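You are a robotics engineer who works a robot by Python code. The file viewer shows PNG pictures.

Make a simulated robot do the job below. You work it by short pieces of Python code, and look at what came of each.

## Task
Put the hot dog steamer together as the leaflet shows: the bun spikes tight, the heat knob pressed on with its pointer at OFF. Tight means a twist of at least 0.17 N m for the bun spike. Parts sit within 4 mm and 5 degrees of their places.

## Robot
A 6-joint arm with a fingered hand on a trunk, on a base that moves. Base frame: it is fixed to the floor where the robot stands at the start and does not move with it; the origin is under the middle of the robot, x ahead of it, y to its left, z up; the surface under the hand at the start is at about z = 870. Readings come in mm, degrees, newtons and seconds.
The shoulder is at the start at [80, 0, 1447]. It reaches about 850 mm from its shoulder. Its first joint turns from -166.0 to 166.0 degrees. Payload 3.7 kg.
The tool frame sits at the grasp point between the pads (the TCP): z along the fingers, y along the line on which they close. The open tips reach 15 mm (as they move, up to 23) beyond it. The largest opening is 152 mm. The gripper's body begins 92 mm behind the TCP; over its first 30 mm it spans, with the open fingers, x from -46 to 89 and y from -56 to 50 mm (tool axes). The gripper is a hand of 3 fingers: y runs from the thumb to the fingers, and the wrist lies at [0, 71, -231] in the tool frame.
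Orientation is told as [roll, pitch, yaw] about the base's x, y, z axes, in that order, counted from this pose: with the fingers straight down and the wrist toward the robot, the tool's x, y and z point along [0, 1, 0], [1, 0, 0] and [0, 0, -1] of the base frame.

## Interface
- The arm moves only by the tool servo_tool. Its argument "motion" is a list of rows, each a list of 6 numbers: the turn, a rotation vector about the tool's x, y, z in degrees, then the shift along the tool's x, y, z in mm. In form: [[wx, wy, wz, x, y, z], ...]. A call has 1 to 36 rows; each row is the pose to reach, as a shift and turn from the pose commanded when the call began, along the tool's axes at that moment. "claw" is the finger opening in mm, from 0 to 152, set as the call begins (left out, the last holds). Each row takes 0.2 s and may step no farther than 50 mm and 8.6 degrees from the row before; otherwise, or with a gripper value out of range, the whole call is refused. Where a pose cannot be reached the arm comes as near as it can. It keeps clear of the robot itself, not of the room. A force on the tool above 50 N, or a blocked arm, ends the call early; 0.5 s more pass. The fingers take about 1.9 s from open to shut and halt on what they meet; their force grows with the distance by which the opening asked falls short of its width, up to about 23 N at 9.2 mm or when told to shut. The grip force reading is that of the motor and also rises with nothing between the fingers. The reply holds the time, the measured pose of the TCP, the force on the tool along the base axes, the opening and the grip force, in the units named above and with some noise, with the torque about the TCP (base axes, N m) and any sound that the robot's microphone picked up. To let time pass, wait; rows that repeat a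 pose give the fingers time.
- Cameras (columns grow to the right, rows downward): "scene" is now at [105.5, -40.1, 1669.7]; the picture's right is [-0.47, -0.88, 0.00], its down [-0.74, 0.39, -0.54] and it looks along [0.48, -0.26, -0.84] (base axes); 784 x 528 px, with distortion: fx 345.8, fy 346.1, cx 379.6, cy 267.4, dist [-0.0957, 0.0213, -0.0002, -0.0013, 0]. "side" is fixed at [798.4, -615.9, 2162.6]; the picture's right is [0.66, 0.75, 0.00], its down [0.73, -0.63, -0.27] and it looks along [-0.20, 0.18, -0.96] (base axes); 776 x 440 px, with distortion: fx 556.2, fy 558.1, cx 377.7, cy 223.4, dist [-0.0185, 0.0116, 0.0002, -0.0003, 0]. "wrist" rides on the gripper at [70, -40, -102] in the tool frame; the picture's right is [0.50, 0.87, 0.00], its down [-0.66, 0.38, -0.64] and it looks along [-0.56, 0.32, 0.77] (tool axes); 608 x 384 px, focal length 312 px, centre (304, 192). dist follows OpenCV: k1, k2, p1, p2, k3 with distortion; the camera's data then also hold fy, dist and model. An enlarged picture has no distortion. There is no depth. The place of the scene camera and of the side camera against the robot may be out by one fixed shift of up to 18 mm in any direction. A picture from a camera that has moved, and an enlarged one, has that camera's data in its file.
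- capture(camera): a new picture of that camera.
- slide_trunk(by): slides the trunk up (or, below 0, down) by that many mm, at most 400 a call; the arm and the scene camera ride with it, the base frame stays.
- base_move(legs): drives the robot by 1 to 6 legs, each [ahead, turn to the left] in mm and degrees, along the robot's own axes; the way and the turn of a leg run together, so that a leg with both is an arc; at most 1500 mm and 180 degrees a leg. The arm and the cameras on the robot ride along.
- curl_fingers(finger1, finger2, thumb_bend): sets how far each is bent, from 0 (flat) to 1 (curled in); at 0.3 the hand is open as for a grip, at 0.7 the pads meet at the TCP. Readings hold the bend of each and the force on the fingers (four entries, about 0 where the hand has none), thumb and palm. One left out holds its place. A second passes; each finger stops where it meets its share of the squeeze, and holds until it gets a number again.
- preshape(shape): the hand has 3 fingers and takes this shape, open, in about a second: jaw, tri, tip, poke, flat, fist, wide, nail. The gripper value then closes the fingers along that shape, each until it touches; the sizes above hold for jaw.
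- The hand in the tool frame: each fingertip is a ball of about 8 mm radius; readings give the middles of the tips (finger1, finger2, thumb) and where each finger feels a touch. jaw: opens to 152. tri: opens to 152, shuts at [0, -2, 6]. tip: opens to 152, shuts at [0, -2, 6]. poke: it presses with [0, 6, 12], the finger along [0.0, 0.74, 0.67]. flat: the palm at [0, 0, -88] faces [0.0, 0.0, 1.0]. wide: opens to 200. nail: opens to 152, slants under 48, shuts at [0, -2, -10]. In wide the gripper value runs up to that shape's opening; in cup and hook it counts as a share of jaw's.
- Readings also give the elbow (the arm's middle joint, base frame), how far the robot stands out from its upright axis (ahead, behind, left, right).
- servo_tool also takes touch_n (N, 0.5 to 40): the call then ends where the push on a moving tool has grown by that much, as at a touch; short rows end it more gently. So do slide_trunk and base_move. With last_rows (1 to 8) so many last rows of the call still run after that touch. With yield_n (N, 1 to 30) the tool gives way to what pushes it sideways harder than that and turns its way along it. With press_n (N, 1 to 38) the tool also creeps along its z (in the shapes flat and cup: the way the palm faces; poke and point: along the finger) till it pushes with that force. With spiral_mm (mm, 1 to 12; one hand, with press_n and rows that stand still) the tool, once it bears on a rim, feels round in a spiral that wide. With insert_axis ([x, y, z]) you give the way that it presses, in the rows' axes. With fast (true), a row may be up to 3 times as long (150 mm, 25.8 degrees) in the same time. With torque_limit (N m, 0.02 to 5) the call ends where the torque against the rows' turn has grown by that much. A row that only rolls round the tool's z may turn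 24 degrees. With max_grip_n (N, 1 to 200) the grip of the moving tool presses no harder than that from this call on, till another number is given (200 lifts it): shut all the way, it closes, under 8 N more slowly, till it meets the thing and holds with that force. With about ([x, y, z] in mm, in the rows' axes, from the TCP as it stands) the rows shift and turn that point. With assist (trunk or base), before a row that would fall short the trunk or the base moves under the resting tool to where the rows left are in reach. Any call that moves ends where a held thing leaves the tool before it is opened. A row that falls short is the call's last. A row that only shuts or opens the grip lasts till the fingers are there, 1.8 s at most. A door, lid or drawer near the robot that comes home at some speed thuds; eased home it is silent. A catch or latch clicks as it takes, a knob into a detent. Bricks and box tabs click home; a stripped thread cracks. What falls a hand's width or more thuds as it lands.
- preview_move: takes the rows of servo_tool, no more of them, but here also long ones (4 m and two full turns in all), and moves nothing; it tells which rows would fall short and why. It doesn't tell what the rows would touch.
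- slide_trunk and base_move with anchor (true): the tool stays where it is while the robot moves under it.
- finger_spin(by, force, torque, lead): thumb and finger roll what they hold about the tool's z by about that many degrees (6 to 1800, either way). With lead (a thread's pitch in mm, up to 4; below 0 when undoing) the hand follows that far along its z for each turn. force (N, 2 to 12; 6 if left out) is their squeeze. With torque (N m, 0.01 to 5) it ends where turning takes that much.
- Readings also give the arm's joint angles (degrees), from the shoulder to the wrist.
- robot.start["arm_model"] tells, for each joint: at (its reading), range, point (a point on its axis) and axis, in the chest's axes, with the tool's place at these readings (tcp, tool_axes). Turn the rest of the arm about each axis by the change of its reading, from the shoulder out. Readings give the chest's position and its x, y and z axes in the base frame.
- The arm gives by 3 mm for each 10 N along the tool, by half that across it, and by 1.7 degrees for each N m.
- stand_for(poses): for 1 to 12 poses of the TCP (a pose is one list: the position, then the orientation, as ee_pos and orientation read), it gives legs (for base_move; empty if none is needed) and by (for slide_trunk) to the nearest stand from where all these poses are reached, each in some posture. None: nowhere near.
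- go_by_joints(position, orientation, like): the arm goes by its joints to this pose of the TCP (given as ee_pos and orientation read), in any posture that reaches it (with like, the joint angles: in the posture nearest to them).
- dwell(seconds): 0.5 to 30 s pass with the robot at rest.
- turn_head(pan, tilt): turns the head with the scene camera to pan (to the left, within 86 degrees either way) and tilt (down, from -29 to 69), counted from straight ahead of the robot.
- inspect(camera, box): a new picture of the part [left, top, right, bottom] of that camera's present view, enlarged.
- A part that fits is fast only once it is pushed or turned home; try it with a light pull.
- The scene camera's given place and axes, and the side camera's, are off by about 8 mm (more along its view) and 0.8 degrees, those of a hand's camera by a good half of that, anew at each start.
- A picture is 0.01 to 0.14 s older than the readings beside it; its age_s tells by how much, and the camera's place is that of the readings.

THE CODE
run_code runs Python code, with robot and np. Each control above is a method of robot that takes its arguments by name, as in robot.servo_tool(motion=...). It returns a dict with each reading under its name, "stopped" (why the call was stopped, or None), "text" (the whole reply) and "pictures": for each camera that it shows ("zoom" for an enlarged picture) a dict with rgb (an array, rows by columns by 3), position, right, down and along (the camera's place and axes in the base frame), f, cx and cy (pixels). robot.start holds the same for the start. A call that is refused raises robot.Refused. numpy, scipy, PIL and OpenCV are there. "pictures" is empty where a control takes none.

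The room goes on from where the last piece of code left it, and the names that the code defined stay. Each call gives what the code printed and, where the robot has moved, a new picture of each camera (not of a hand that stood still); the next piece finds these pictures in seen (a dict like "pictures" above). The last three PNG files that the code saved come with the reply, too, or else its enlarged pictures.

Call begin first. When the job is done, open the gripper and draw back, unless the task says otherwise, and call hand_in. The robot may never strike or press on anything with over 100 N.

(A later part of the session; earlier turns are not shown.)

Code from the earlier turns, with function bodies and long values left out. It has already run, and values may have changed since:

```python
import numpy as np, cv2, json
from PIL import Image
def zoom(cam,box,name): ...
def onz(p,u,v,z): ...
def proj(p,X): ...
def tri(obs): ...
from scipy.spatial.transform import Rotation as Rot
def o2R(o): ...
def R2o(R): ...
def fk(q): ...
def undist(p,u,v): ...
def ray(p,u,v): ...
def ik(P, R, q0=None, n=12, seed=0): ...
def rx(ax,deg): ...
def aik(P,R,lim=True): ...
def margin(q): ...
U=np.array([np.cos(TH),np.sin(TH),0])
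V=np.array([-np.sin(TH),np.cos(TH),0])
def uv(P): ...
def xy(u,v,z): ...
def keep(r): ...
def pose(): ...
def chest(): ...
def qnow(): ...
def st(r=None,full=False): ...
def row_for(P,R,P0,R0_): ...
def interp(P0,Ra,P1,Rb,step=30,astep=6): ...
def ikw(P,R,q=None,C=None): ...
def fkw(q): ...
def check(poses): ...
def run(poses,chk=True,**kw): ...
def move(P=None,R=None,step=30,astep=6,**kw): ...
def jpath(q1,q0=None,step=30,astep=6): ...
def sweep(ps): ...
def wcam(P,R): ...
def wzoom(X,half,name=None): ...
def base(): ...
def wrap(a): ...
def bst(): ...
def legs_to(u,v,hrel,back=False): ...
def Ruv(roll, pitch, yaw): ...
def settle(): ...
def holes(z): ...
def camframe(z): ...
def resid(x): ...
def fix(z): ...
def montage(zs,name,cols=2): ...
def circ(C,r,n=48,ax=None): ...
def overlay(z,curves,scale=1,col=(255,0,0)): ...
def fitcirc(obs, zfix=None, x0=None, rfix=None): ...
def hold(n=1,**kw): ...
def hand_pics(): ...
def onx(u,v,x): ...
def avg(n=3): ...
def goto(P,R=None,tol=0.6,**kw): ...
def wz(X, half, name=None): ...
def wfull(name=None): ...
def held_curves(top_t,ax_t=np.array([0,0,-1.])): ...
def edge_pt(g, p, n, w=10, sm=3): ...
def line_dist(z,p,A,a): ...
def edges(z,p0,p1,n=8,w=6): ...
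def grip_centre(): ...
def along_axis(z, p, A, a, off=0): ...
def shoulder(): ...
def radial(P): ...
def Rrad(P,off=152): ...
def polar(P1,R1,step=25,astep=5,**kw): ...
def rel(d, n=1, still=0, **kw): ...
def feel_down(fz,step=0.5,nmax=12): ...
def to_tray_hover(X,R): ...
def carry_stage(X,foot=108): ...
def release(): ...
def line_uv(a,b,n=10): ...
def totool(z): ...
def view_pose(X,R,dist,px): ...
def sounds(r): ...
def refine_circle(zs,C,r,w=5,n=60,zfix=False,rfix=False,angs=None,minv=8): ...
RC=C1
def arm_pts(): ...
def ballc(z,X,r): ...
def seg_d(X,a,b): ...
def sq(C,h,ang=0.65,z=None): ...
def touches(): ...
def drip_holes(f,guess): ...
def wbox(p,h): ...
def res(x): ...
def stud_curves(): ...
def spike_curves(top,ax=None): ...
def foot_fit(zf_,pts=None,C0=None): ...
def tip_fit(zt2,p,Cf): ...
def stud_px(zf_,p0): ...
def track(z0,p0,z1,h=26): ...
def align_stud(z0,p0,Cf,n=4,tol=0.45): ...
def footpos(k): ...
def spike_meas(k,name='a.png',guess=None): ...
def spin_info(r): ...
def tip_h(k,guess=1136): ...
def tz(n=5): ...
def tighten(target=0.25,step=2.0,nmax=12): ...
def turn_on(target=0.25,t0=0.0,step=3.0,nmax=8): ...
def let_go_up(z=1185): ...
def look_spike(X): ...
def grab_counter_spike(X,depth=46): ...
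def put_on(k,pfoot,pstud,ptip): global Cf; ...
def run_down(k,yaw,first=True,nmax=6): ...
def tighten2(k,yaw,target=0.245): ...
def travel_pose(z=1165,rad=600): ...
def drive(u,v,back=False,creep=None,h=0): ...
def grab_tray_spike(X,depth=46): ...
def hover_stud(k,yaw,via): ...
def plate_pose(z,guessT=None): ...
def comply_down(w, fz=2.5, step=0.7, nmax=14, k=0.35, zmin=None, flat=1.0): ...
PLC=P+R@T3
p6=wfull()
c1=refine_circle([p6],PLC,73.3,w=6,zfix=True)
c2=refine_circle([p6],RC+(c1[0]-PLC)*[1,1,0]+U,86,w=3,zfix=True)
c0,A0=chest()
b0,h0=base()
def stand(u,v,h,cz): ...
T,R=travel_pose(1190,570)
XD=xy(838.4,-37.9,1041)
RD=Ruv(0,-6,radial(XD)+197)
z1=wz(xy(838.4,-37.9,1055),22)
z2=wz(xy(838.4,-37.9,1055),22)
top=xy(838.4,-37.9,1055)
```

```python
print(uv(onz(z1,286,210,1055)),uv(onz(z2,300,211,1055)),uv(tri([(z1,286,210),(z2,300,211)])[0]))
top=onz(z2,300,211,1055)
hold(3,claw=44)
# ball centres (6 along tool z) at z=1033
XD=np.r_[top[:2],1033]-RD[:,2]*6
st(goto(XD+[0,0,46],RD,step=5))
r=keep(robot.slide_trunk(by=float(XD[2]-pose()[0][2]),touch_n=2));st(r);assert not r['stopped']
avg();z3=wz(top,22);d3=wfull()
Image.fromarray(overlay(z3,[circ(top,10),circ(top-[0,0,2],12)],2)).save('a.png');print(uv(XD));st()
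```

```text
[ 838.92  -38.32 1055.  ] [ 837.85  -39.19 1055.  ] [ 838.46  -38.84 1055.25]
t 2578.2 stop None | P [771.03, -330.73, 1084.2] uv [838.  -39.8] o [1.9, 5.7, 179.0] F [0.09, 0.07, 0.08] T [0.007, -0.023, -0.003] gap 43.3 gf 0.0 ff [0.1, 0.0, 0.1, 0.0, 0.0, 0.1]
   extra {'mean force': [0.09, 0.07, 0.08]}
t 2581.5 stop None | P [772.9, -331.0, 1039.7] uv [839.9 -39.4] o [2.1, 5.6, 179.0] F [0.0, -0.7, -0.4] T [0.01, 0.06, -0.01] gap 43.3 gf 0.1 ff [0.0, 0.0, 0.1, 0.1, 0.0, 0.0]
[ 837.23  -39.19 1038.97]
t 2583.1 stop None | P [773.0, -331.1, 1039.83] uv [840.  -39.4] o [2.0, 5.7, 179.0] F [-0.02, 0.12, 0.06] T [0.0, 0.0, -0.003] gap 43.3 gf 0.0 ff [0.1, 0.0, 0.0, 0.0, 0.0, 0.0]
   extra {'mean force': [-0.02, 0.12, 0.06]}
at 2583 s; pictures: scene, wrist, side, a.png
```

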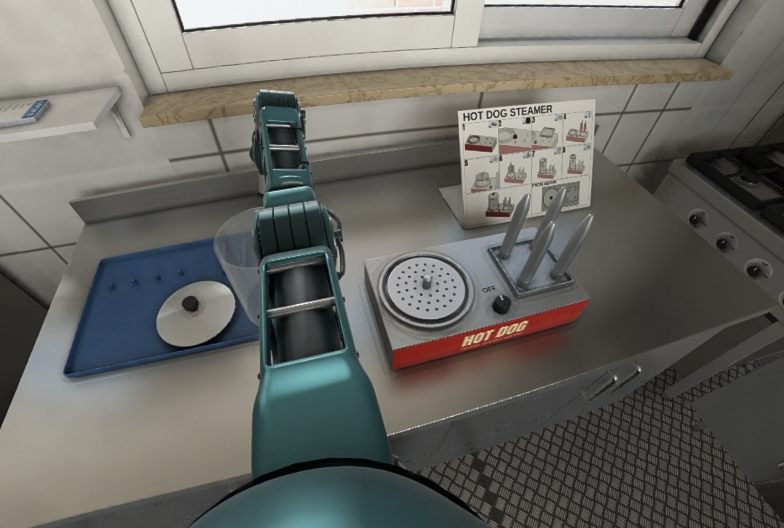

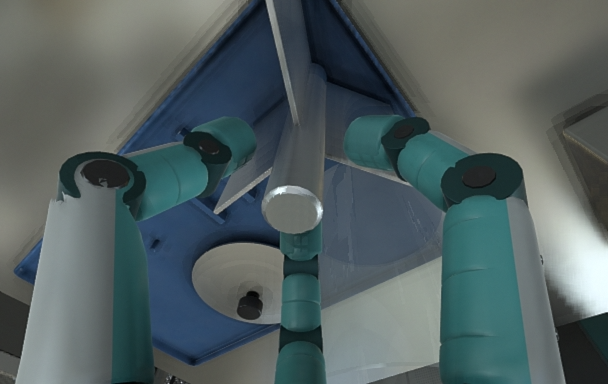

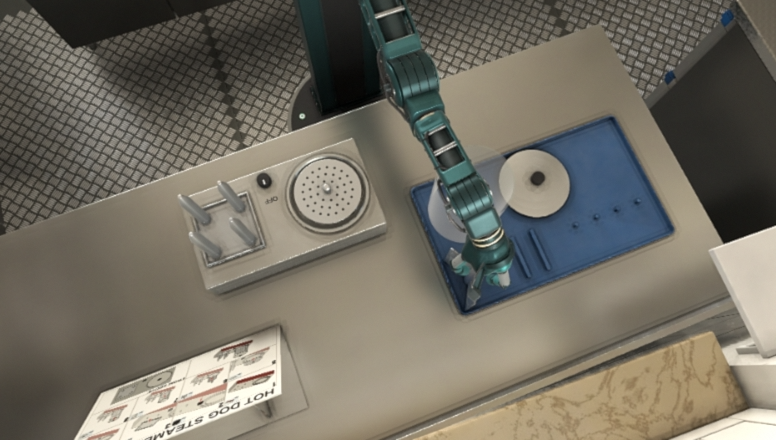

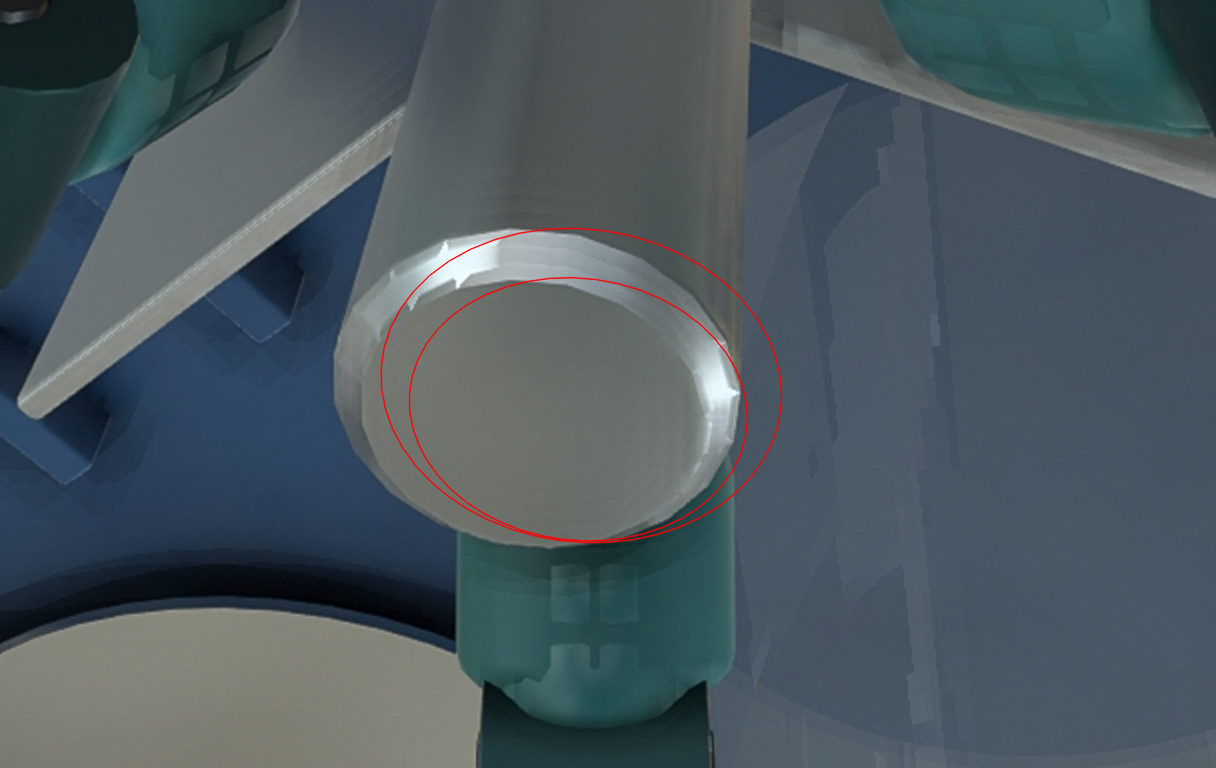

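```python
top=onz(z3,266,206.5,1055);print(uv(top))
P,R=pose();print('post at ball height in tool',R.T@(np.r_[top[:2],1033]-P))
XD=np.r_[top[:2],1033]-RD[:,2]*6
st(goto(XD,RD,step=3,touch_n=2))
hold(3,claw=0,max_grip_n=3);hold(8,claw=0,max_grip_n=3);avg(2);st();print(grip_centre())
hold(8,claw=0,max_grip_n=200);avg(2);st();print(grip_centre(),touches())
d4=wfull();D_pick=pose()
def divider_curves(top,ax,vd,L=180.5,hv=127,rv=72):
    # top: post top centre; ax: up axis; vd: direction of one vane
    b=top-ax*L;cs=[circ(top,10,ax=ax),circ(b,12,ax=ax)]
    for k in range(3):
        d=Rot.from_rotvec(ax*np.radians(120*k)).apply(vd)
        cs.append(np.array([b+d*12,b+d*rv,b+d*rv+ax*hv,b+d*12+ax*hv]))
    return cs
vd=U*np.cos(np.radians(91))+V*np.sin(np.radians(91))
Image.fromarray(overlay(d4,divider_curves(top,np.array([0,0,1.]),vd),2)).save('a.png')
```

```text
[ 839.65  -37.16 1055.  ]
post at ball height in tool [-2.48  0.25  6.76]
t 2589.3 stop None | P [772.83, -329.0, 1037.67] uv [839.1 -37.5] o [2.0, 5.7, 179.0] F [-0.22, 0.03, -0.05] T [-0.01, 0.013, -0.01] gap 43.3 gf 0.0 ff [0.1, 0.1, 0.1, 0.0, 0.0, 0.0]
   extra {'mean force': [-0.22, 0.03, -0.05]}
t 2593.5 stop None | P [772.6, -329.4, 1037.6] uv [839. -38.] o [2.0, 5.6, 179.0] F [-0.68, -0.42, -0.01] T [-0.01, 0.005, -0.01] gap 19.5 gf 3.1 ff [4.0, 3.2, 0.0, 0.0, 2.5, 0.1]
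   extra {'mean force': [-0.68, -0.42, -0.01], 'touch': [[10.2, 5.7, 7.6], [-10.7, 5.7, 7.0], [-0.2, -11.8, 5.1]]}
(array([ 0.83, -0.66,  6.03]), np.float64(18.345118383631252))
t 2596.9 stop None | P [773.25, -329.55, 1037.5] uv [839.7 -37.9] o [2.0, 5.6, 179.0] F [-0.14, 0.15, -0.05] T [0.015, 0.03, -0.005] gap 20.3 gf 22.8 ff [20.1, 20.2, 0.0, 0.0, 19.8, 0.0]
   extra {'mean force': [-0.14, 0.15, -0.05], 'touch': [[9.8, 6.5, 6.2], [-11.1, 6.0, 6.4], [-0.9, -11.8, 5.4]]}
(array([-0.41,  0.11,  5.87]), np.float64(16.916058128055173)) [array([ 837.5,  -49.3, 1031. ]), array([ 831.1,  -29.4, 1030.2]), array([ 851. ,  -33.1, 1033.2])]
at 2597 s; pictures: scene, wrist, side, a.png
```

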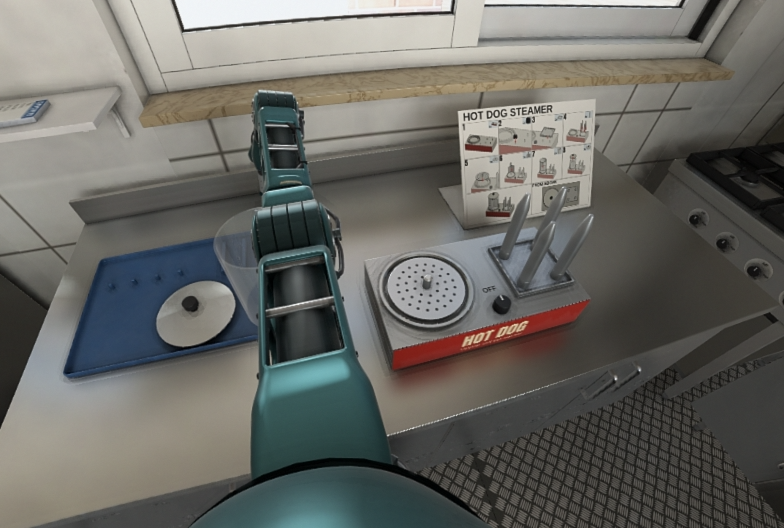

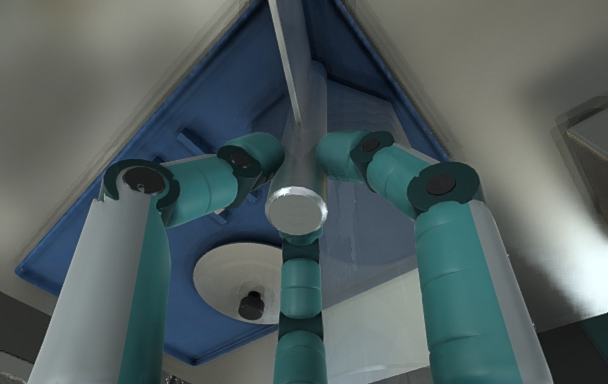

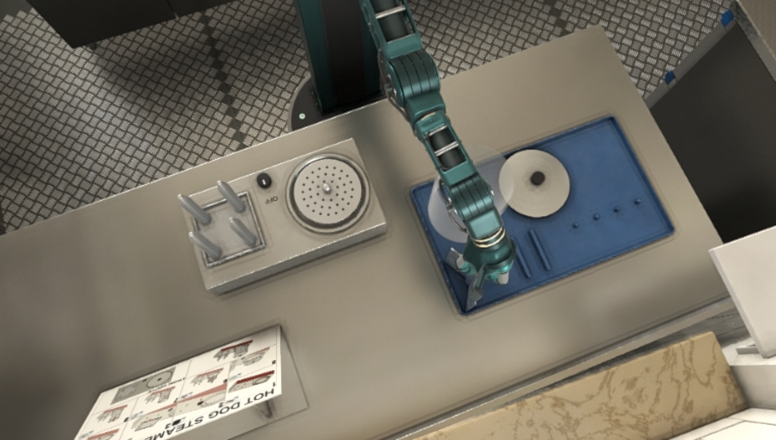

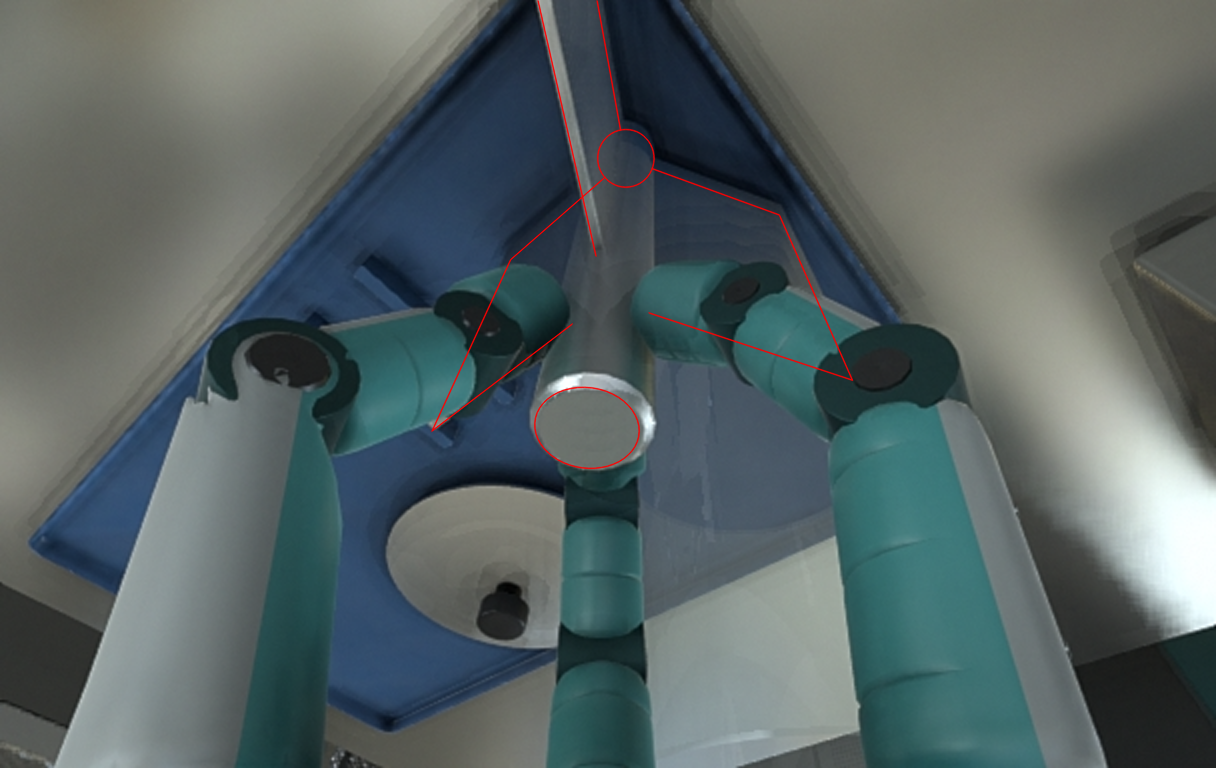

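```python
Pp,Rp=D_pick
DB=np.r_[top[:2],874.5]
DB_t=Rp.T@(DB-Pp);DAX_t=Rp.T@np.array([0,0,1.]);DTOP_t=Rp.T@(top-Pp);DV_t=Rp.T@vd
print(DB_t,DAX_t,DTOP_t)
BOXB=[int(x) for x in (300-95,20,300+125,159)]
def zbox(box):
    z=robot.inspect(camera='wrist',box=box)['pictures']['zoom'];P,R=pose();c=wcam(P,R)
    for k in ('position','right','down','along'): z[k]=c[k]
    z['P'],z['R']=P,R
    return fix(z)
zb0=zbox(BOXB)
r=keep(robot.slide_trunk(by=25,touch_n=8));avg();st()
zb1=zbox(BOXB)
assert not r['stopped']
r=keep(robot.slide_trunk(by=float(1478-chest()[0][2]),touch_n=3));avg();st(r);st()
zb2=zbox(BOXB);d5=wfull()
montage([zb0,zb1,zb2,d5],'a.png')
```

```text
[ -6.36  15.7  162.12] [ 0.03 -0.1  -0.99] [ -0.09  -1.91 -17.41]
t 2600.8 stop None | P [773.7, -328.27, 1062.8] uv [839.7 -36.5] o [2.0, 5.5, 179.0] F [-0.05, -0.11, -2.82] T [-0.01, 0.0, -0.007] gap 20.3 gf 22.8 ff [20.2, 20.2, 0.0, 0.0, 20.4, 0.0]
   extra {'mean force': [-0.05, -0.11, -2.82], 'touch': [[10.9, 5.7, 5.5], [-11.0, 6.2, 5.8], [-0.5, -12.1, 4.7]]}
t 2612.6 stop None | P [774.3, -328.3, 1238.6] uv [840.2 -36.3] o [2.0, 5.6, 178.9] F [0.5, -0.3, -2.6] T [-0.01, 0.0, 0.01] gap 20.4 gf 23.7 ff [19.9, 21.1, 0.1, 0.0, 22.4, 0.0]
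   extra {'touch': [[9.0, 5.3, 5.7], [-11.3, 5.8, 6.5], [-1.0, -12.4, 4.7]]}
t 2614.1 stop None | P [774.2, -328.3, 1238.53] uv [840.1 -36.4] o [2.0, 5.6, 178.9] F [0.09, 0.08, -2.73] T [0.007, 0.017, 0.013] gap 20.3 gf 23.1 ff [19.9, 21.2, 0.0, 0.0, 22.4, 0.0]
   extra {'mean force': [0.09, 0.08, -2.73], 'touch': [[9.8, 5.9, 5.9], [-10.3, 6.4, 7.2], [-1.1, -11.8, 5.4]]}
at 2614 s; pictures: scene, wrist, side, a.png
```

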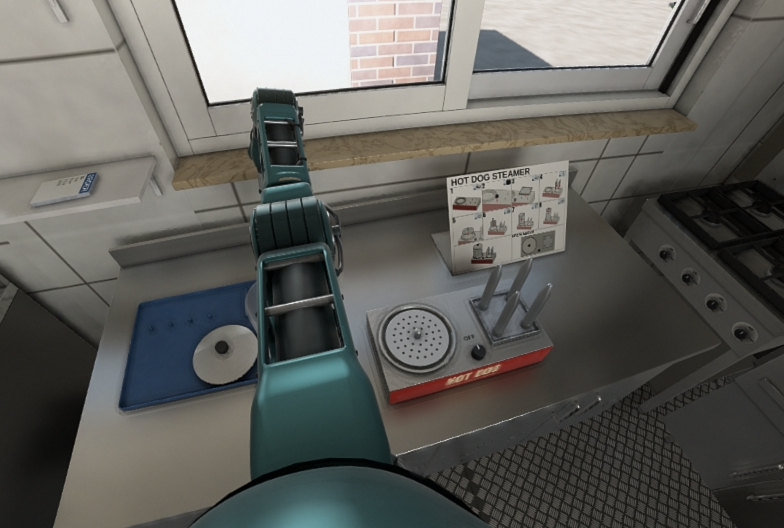

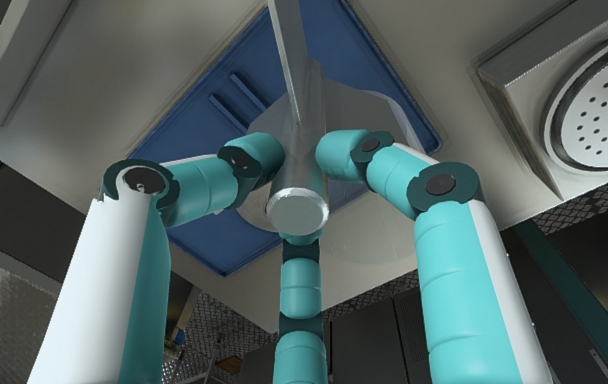

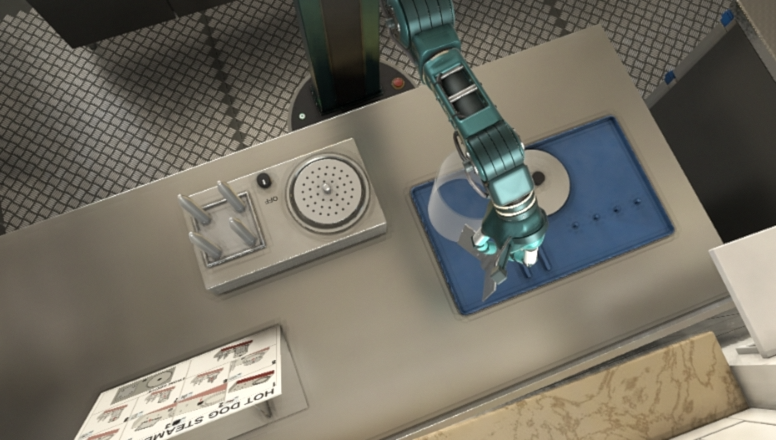

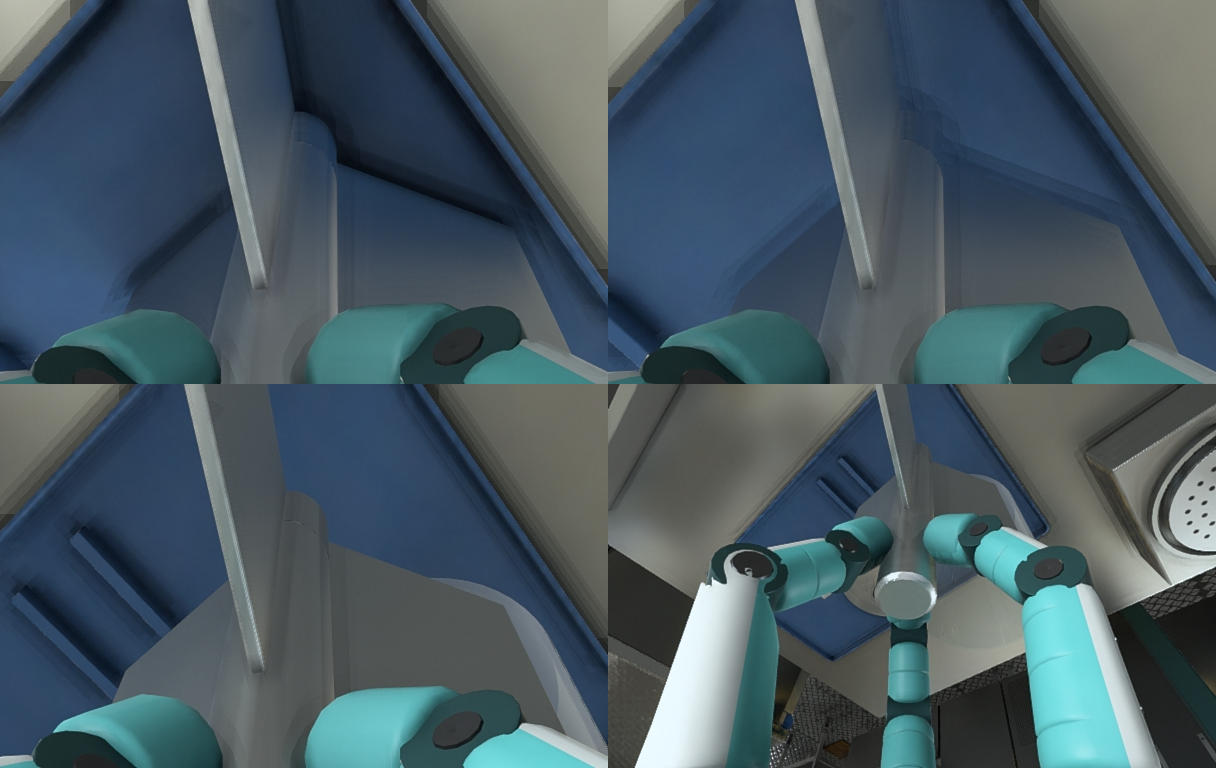

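```python
P,R=pose()
def Rz(a): return Rot.from_euler('z',a,degrees=True).as_matrix()
st(polar(xy(745,-280,1238),R,step=6,astep=2))
r=keep(robot.base_move(legs=[[-130,0]],touch_n=5));avg();st(r);bst()
zb3=zbox(BOXB)
print([(p,ikw(xy(558,-281,zz),Rz(p)@R) is not None) for p in (0,15,25,30,35,40,50) for zz in (1238,1200)])
montage([zb0,zb3],'a.png')
```

```text
t 2624.3 stop None | P [600.0, -523.5, 1238.9] uv [ 745.3 -280.2] o [1.9, 5.5, 179.0] F [0.4, 0.3, -3.0] T [-0.02, 0.02, 0.01] gap 20.3 gf 22.8 ff [19.6, 21.7, 0.1, 0.1, 22.0, 0.0]
   extra {'touch': [[10.5, 5.5, 5.1], [-10.6, 6.2, 6.7], [-0.5, -11.9, 4.7]], "joints allow a turn about the tool's z of": [30.0, -40.0]}
t 2628.1 stop None | P [480.4, -481.0, 1239.7] uv [ 618.4 -282.3] o [1.9, 5.5, 179.0] F [-0.3, -0.1, -3.0] T [0.01, 0.01, -0.01] gap 20.4 gf 23.0 ff [19.5, 21.8, 0.0, 0.0, 22.2, 0.0]
   extra {'touch': [[9.9, 5.8, 6.1], [-10.9, 5.4, 5.7], [-1.0, -11.8, 4.9]]}
base uv [-59.8 -67.5] head rel 0.6 chest z 1473.9000000000003 q [ 25.7  62.9  59.5  29.  -86.2 142.3]
[(0, True), (0, True), (15, True), (15, True), (25, True), (25, True), (30, True), (30, True), (35, True), (35, True), (40, True), (40, True), (50, True), (50, True)]
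at 2630 s; pictures: scene, wrist, side, a.png
```

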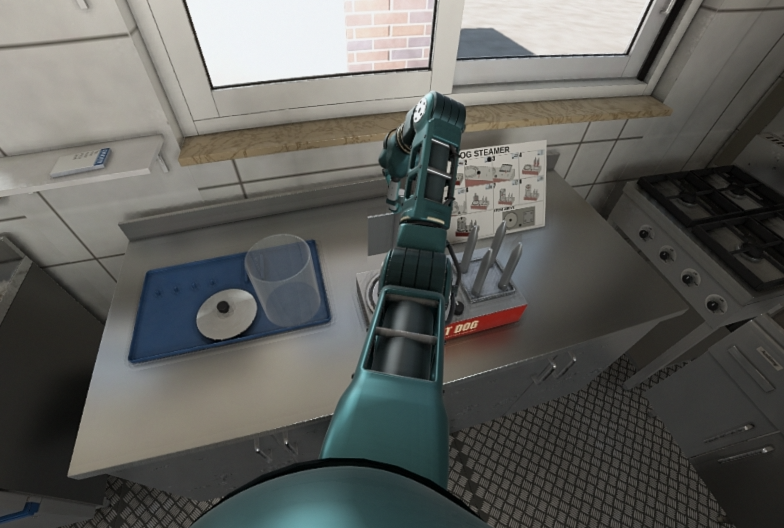

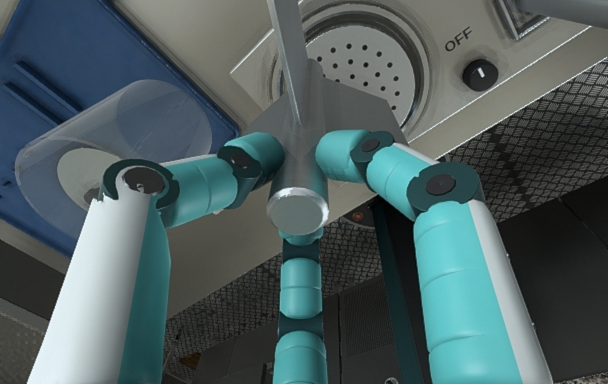

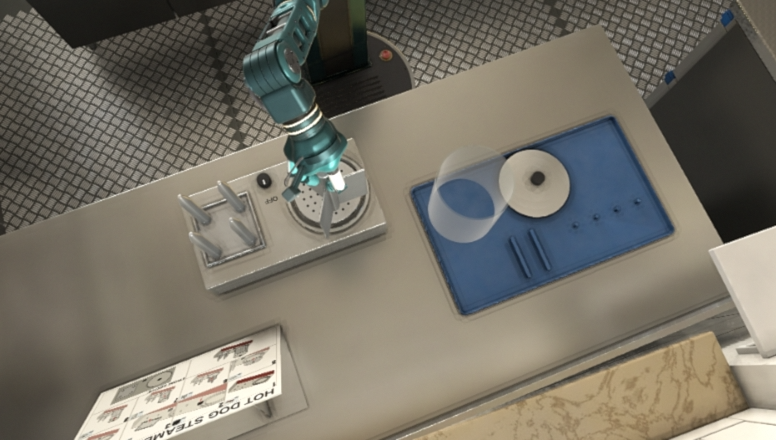

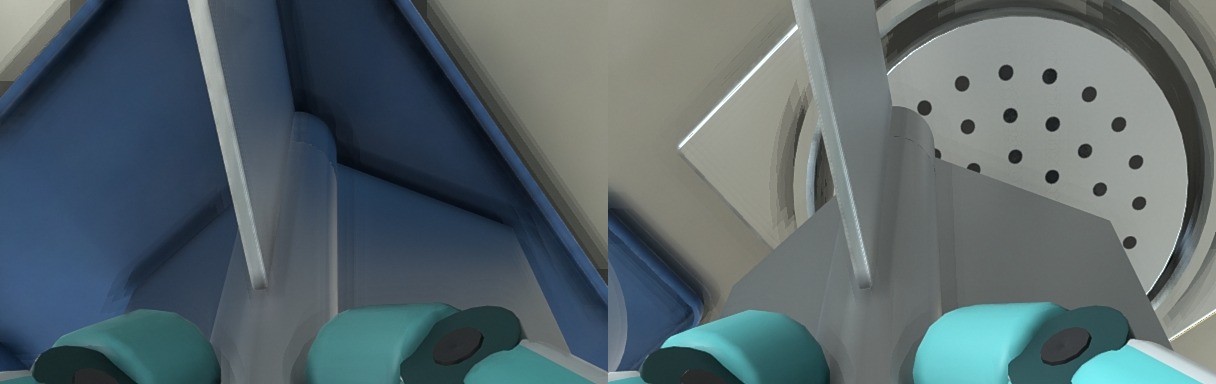

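```python
P,R=pose();print(chest()[0])
for p in (0,20,40,50,55,59,63):
    print(p,[ikw(xy(558,-281,zz),Rz(p)@R) for zz in (1238,1200,1170)])
for du in (-20,20,40):
    c,A=chest();print(du,[ikw(xy(558,-281,zz),Rz(61)@R,C=(c+A[:,0]*du,A)) for zz in (1238,1200,1170)])
```

```text
[ -77.47  -43.37 1473.9 ]
0 [array([ 28.61,  53.68,  81.49,  30.96, -98.26, 146.78]), array([ 28.61,  49.73,  80.65,  30.7 , -94.14, 144.31]), array([ 28.61,  46.95,  79.27,  30.61, -90.57, 142.19])]
20 [array([  30.71,   57.69,   71.92,   42.79, -103.69,  130.16]), array([  30.71,   53.98,   71.01,   42.12, -100.28,  126.97]), array([ 30.71,  51.42,  69.5 ,  41.7 , -97.26, 124.22])]
40 [array([  31.57,   63.56,   58.12,   49.65, -110.56,  111.99]), array([  31.57,   60.17,   57.01,   48.47, -107.61,  108.39]), array([  31.57,   57.95,   55.15,   47.59, -104.88,  105.23])]
50 [array([  31.54,   67.46,   49.06,   50.59, -113.96,  101.67]), array([  31.54,   64.29,   47.7 ,   49.16, -111.04,   97.93]), array([  31.54,   62.35,   45.4 ,   48.02, -108.23,   94.55])]
55 [None, array([  31.43,   66.79,   42.03,   48.71, -112.42,   92.12]), array([  31.43,   65.09,   39.28,   47.44, -109.44,   88.57])]
59 [None, array([  31.29,   69.18,   36.63,   47.88, -113.17,   87.01]), array([  31.29,   67.81,   33.18,   46.48, -109.89,   83.22])]
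63 [None, array([  31.12,   72.24,   29.67,   46.48, -113.24,   81.16]), array([  31.12,   71.75,   24.27,   44.85, -109.12,   76.64])]
-20 [None, None, None]
20 [None, None, None]
40 [None, None, None]
at 2630 s; pictures: none, as the robot has not moved
```

```python
P,R=pose();R45=Rz(45)@R
st(move(xy(575,-281,1203),R45,step=4,astep=1.2));avg();st();print(qnow(),chest()[0])
zb4=zbox(BOXB);zc=zbox([270,45,350,96]);d6=wfull()
Image.fromarray(cv2.resize(zb4['rgb'],None,fx=2,fy=2,interpolation=cv2.INTER_CUBIC)).save('a.png')
Image.fromarray(cv2.resize(zc['rgb'],None,fx=2,fy=2,interpolation=cv2.INTER_CUBIC)).save('b.png')
```

```text
t 2638.6 stop None | P [441.1, -464.5, 1202.0] uv [ 575.8 -280.6] o [1.8, 5.5, -136.1] F [0.0, -0.3, -2.1] T [0.0, 0.03, -0.01] gap 20.4 gf 22.9 ff [19.3, 21.8, 0.0, 0.0, 22.0, 0.0]
   extra {'touch': [[10.0, 5.7, 6.5], [-11.0, 5.8, 6.0], [-1.2, -12.3, 4.4]], "joints allow a turn about the tool's z of": [70.0, -10.0]}
t 2640.1 stop None | P [441.0, -464.5, 1201.8] uv [ 575.7 -280.6] o [1.8, 5.43, -136.1] F [0.02, 0.26, -2.74] T [0.003, 0.023, -0.0] gap 20.4 gf 23.3 ff [19.1, 21.8, 0.1, 0.0, 21.9, 0.0]
   extra {'mean force': [0.02, 0.26, -2.74], 'touch': [[10.2, 6.3, 5.8], [-10.8, 6.7, 6.0], [-1.5, -12.4, 5.4]]}
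[  30.8   66.5   43.    47.6 -105.3  100. ] [ -77.4  -43.4 1473.9]
at 2640 s; pictures: scene, wrist, side, a.png, b.png
```

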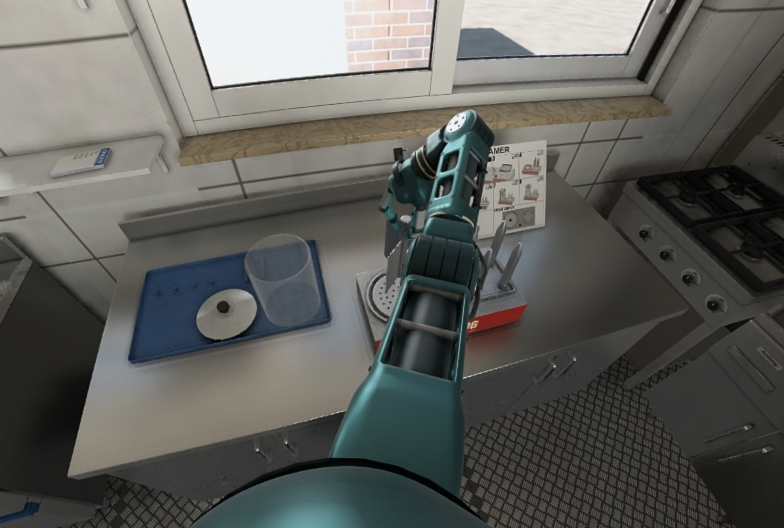

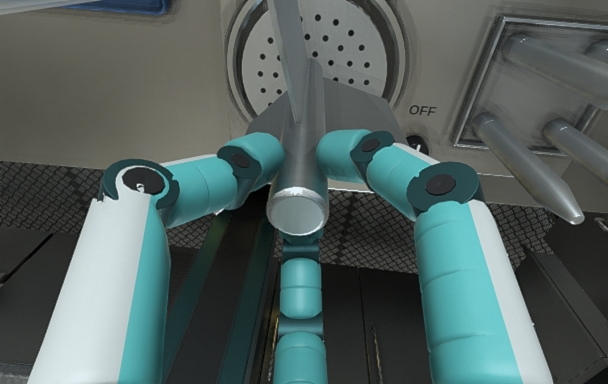

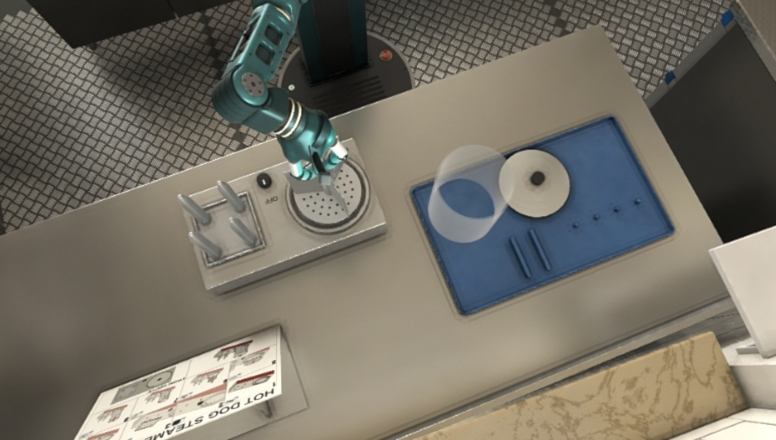

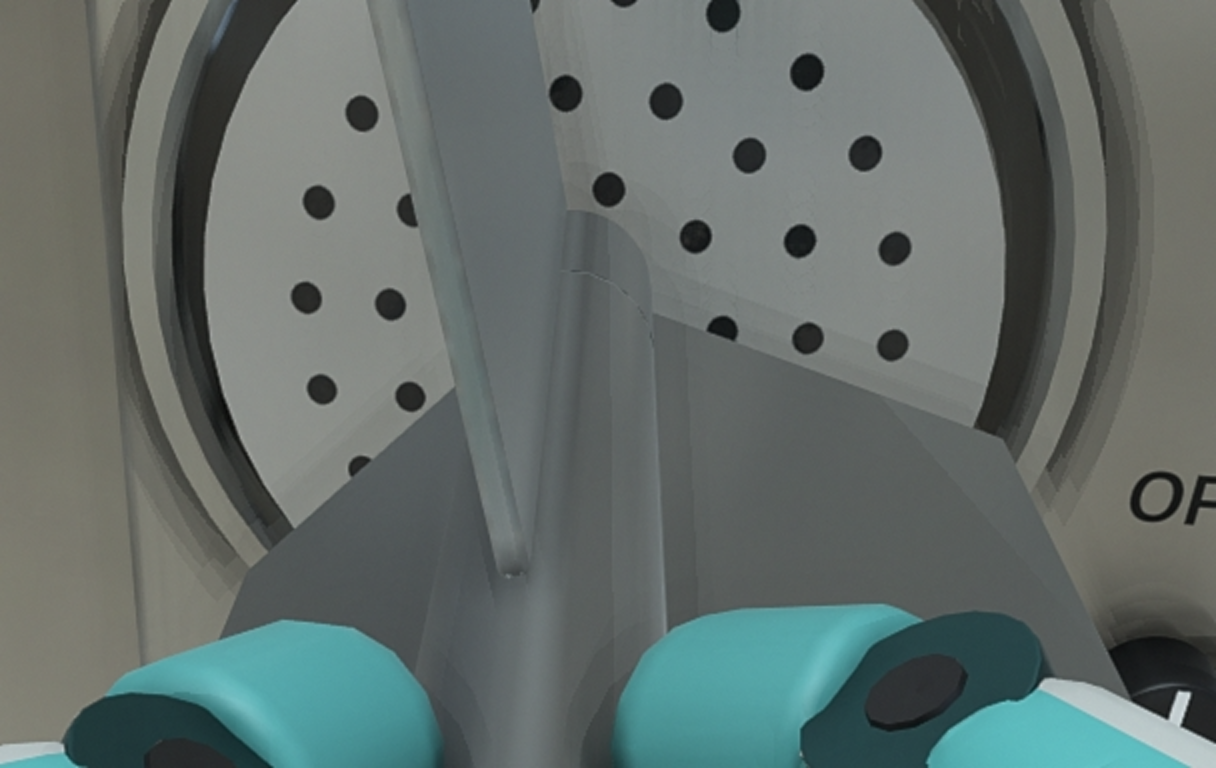

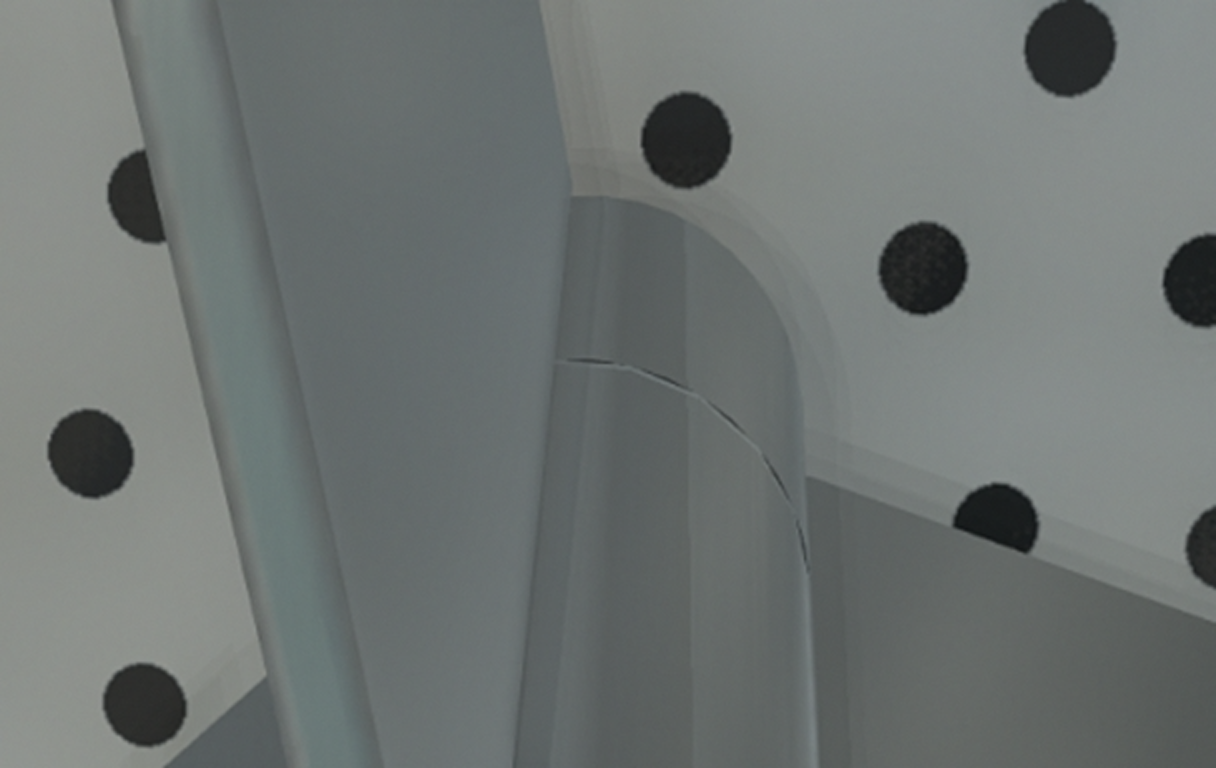

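```python
P,R=pose()
def div_state(zc,pts,show=True):
    P,R=zc['P'],zc['R'];zb=(P+R@DB_t)[2]
    c,r,e=fitcirc([(zc,pts)],zfix=zb,rfix=12.0);c2,r2,e2=fitcirc([(zc,pts)],zfix=zb)
    g=P+R@np.array([-0.3,0.1,6]);ax=(g-c)/np.linalg.norm(g-c)
    if show: print('foot',uv(c),e,'free r',uv(c2),r2,'lean uv deg',np.degrees([ax@U,ax@V]).round(2),'pred',uv(P+R@DB_t))
    return c,ax
pts=[(x/2,y/2) for x,y in [(575,196),(620,198),(686,219),(740,262),(775,310),(798,370)]]
cb,ax=div_state(zc,pts)
zb=cb[2]
cl=onz(zb4,247/2,571/2,zb);cr=onz(zb4,1002/2,438/2,zb)
for c in (cl,cr): d=uv(c)-uv(cb);print(np.hypot(*d[:2]),np.degrees(np.arctan2(d[1],d[0])))
pc=refine_circle([zb4],xy(558,-281,981.5),73.4,w=10,zfix=True);print(uv(pc[0]),pc[1:])
Hh=np.array([onz(zb4,*h,981.5) for h in holes(zb4)]);print(np.linalg.norm((Hh-pc[0])[:,:2],axis=1).round(1))
Image.fromarray(overlay(zb4,[circ(cb,12),circ(pc[0],pc[1]),circ(pc[0]+[0,0,26],4.7)],2)).save('a.png')
```

```text
foot [ 579.43 -276.29 1038.8 ] 0.05762439724317936 free r [ 579.48 -276.32 1038.8 ] 11.952091431598634 lean uv deg [-1.31 -1.41] pred [ 574.49 -280.35 1038.8 ]
72.13443519173619 134.6333692724905
71.00164999852572 -102.65207571078514
[ 559.52 -279.87  981.5 ] (np.float64(73.96576173077459), 0.059810710030482994, 24)
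[54.5 54.7 38.9 38.9 54.7 38.8 54.7 22.9 54.9 39.7 23.  38.9 54.8 54.8
 39.  23.2 39.  54.8 54.8 38.9]
at 2640 s; pictures: a.png
```

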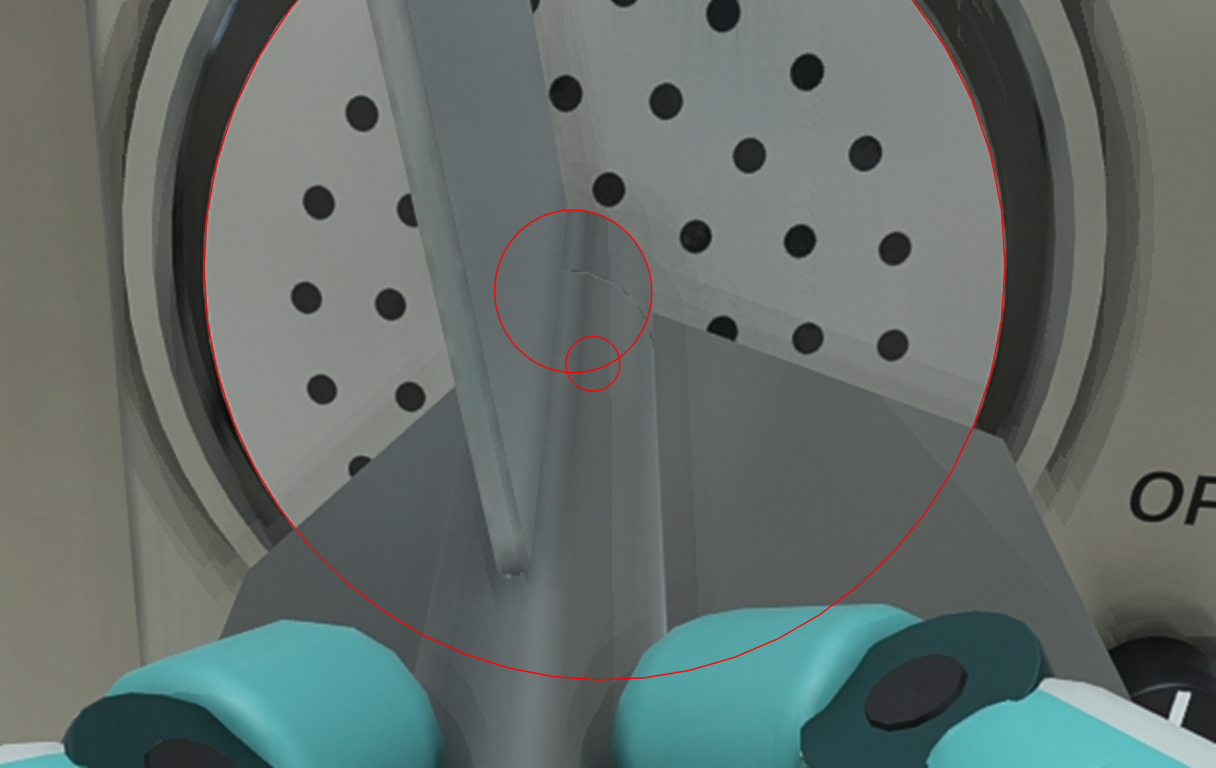

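```python
P,R=pose()
FT=R.T@(cb-P)
axc=ax+U*np.radians(0.6);axc/=np.linalg.norm(axc)
dR=Rot.from_rotvec(np.cross(axc,[0,0,1.])).as_matrix()
R2=dR@R
PIN=pc[0].copy()
Pt=np.r_[PIN[:2],1018]-R2@FT
print(uv(Pt),ikw(Pt,R2),ikw(Pt-[0,0,37],R2))
st(goto(Pt,R2,step=3,astep=0.6,tol=0.8))
def foot_meas(name='a.png'):
    global FT
    zb4=zbox(BOXB);zc=zbox([270,45,350,96]);P,R=pose()
    c0=P+R@FT
    # edge points on the visible arc of the foot
    g=cv2.GaussianBlur(zc['rgb'].astype(np.float32),(0,0),1.0);pts=[]
    pcen=proj(zc,c0);rad=np.linalg.norm(proj(zc,c0+R[:,0]*12)-pcen)
    for a in np.radians(np.linspace(-84,-20,12)):
        n=np.array([np.cos(a),np.sin(a)]);e,s=edge_pt(g,pcen+rad*n,n,14,1)
        if s>3: pts.append(e)
    c,r,e=fitcirc([(zc,pts)],zfix=c0[2],rfix=12.0)
    pc=refine_circle([zb4],PIN,73.9,w=8,zfix=True)
    gg=P+R@np.array([-0.3,0.1,6]);ax=(gg-c)/np.linalg.norm(gg-c)
    print('foot',uv(c),len(pts),round(e,2),'plate',uv(pc[0]),pc[1:],'off',(uv(c)-uv(pc[0])).round(2),'lean',np.degrees([ax@U,ax@V]).round(2))
    montage([overlay(zb4,[circ(c,12),circ(pc[0],pc[1]),circ(pc[0]+[0,0,26],4.7)]),overlay(zc,[circ(c,12),circ(pc[0]+[0,0,26],4.7)])],name)
    FT=R.T@(c-P)
    return c,pc[0],ax
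c,pin,ax=foot_meas()
```

```text
[ 557.85 -280.19 1181.09] [  30.88   60.69   52.12   46.74 -108.05  101.83] [  30.88   58.49   48.76   45.58 -104.19   97.66]
t 2649.4 stop None | P [425.0, -459.8, 1180.93] uv [ 559.1 -281.8] o [1.57, 3.9, -135.8] F [-0.17, 0.14, -2.83] T [0.01, -0.013, -0.013] gap 20.5 gf 23.1 ff [18.6, 21.8, 0.1, 0.1, 21.6, 0.0]
   extra {'mean force': [-0.17, 0.14, -2.83], 'touch': [[10.0, 5.3, 6.3], [-11.4, 6.7, 6.1], [-1.5, -12.1, 5.1]]}
foot [ 561.3  -280.6  1017.84] 11 0.79 plate [ 558.78 -280.96  981.5 ] (np.float64(74.29362843437329), 0.05055819606822354, 23) off [ 2.53  0.37 36.34] lean [-0.8  -0.33]
at 2649 s; pictures: scene, wrist, side, a.png
```

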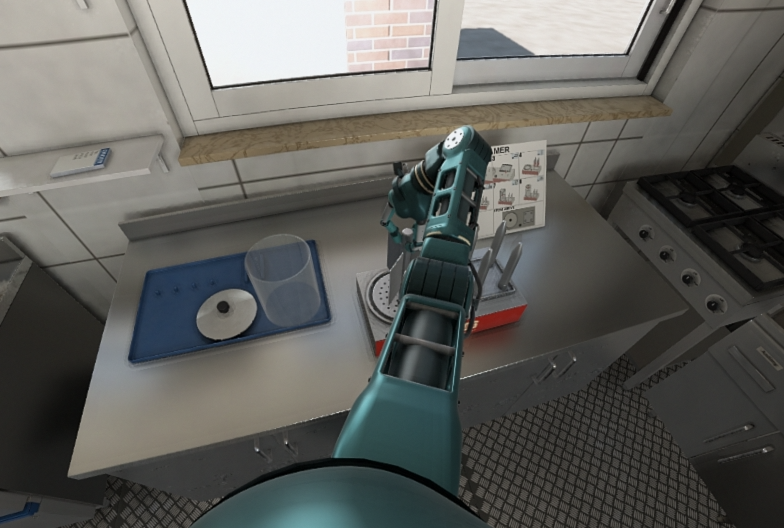

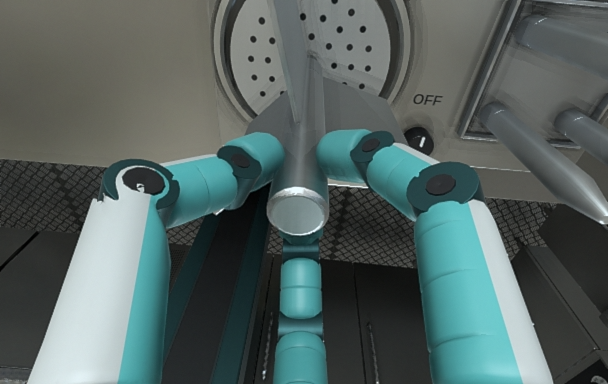

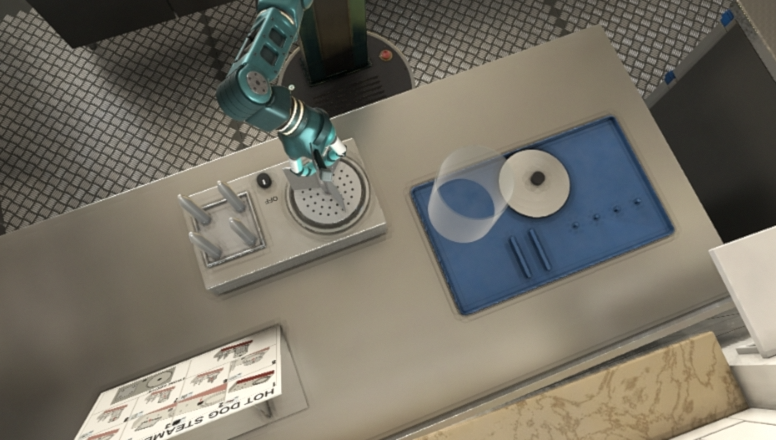

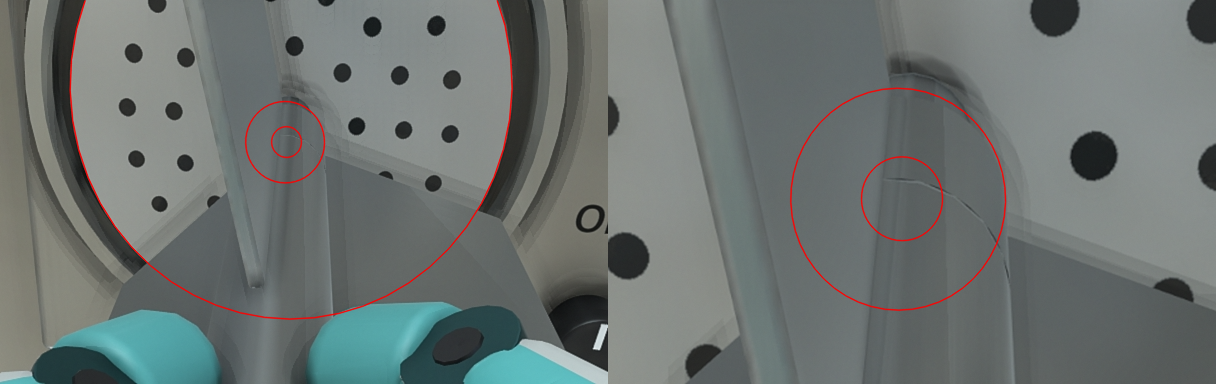

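```python
P,R=pose()
st(move(P-U*1.6-V*0.4-[0,0,5],step=2));avg();st()
r=keep(robot.slide_trunk(by=-12,touch_n=1.2));avg(2);st(r);st();P,R=pose();print('foot',uv(P+R@FT))
zb5=zbox(BOXB);zc5=zbox([270,45,350,96]);montage([zb5,zc5],'a.png')
```

```text
t 2650.5 stop None | P [422.1, -459.7, 1174.9] uv [ 556.4 -282.8] o [1.6, 3.9, -135.8] F [-0.1, -0.3, -2.4] T [-0.01, 0.03, 0.0] gap 20.0 gf 22.9 ff [18.4, 21.6, 0.0, 0.0, 21.3, 0.0]
   extra {'touch': [[10.2, 6.3, 5.9], [-11.2, 5.9, 6.3], [-0.8, -11.9, 5.1]], "joints allow a turn about the tool's z of": [70.0, -20.0]}
t 2652.0 stop None | P [422.2, -459.7, 1175.13] uv [ 556.5 -282.7] o [1.57, 3.9, -135.73] F [-0.01, -0.21, -2.8] T [0.0, 0.007, 0.003] gap 20.1 gf 22.7 ff [18.5, 21.7, 0.0, 0.0, 21.4, 0.1]
   extra {'mean force': [-0.01, -0.21, -2.8], 'touch': [[9.0, 6.2, 6.4], [-10.7, 5.7, 6.4], [-0.5, -11.7, 5.0]]}
t 2653.6 stop None | P [422.9, -458.6, 1164.4] uv [ 556.7 -281.5] o [1.6, 3.9, -135.7] F [0.2, 0.0, -2.8] T [-0.05, 0.0, 0.02] gap 20.2 gf 23.0 ff [18.5, 21.7, 0.0, 0.1, 21.5, 0.0]
   extra {'touch': [[10.1, 6.6, 6.3], [-10.7, 6.3, 5.9], [-1.3, -11.7, 4.5]]}
t 2654.6 stop None | P [422.8, -458.6, 1164.4] uv [ 556.6 -281.5] o [1.6, 3.9, -135.8] F [-0.06, -0.34, -3.17] T [0.015, -0.005, -0.01] gap 20.0 gf 22.8 ff [18.5, 21.7, 0.0, 0.1, 21.4, 0.0]
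   extra {'mean force': [-0.06, -0.34, -3.17], 'touch': [[10.3, 6.2, 5.5], [-10.8, 6.0, 6.6], [-0.8, -12.5, 4.7]]}
foot [ 558.9  -280.28 1001.31]
at 2655 s; pictures: scene, wrist, side, a.png
```

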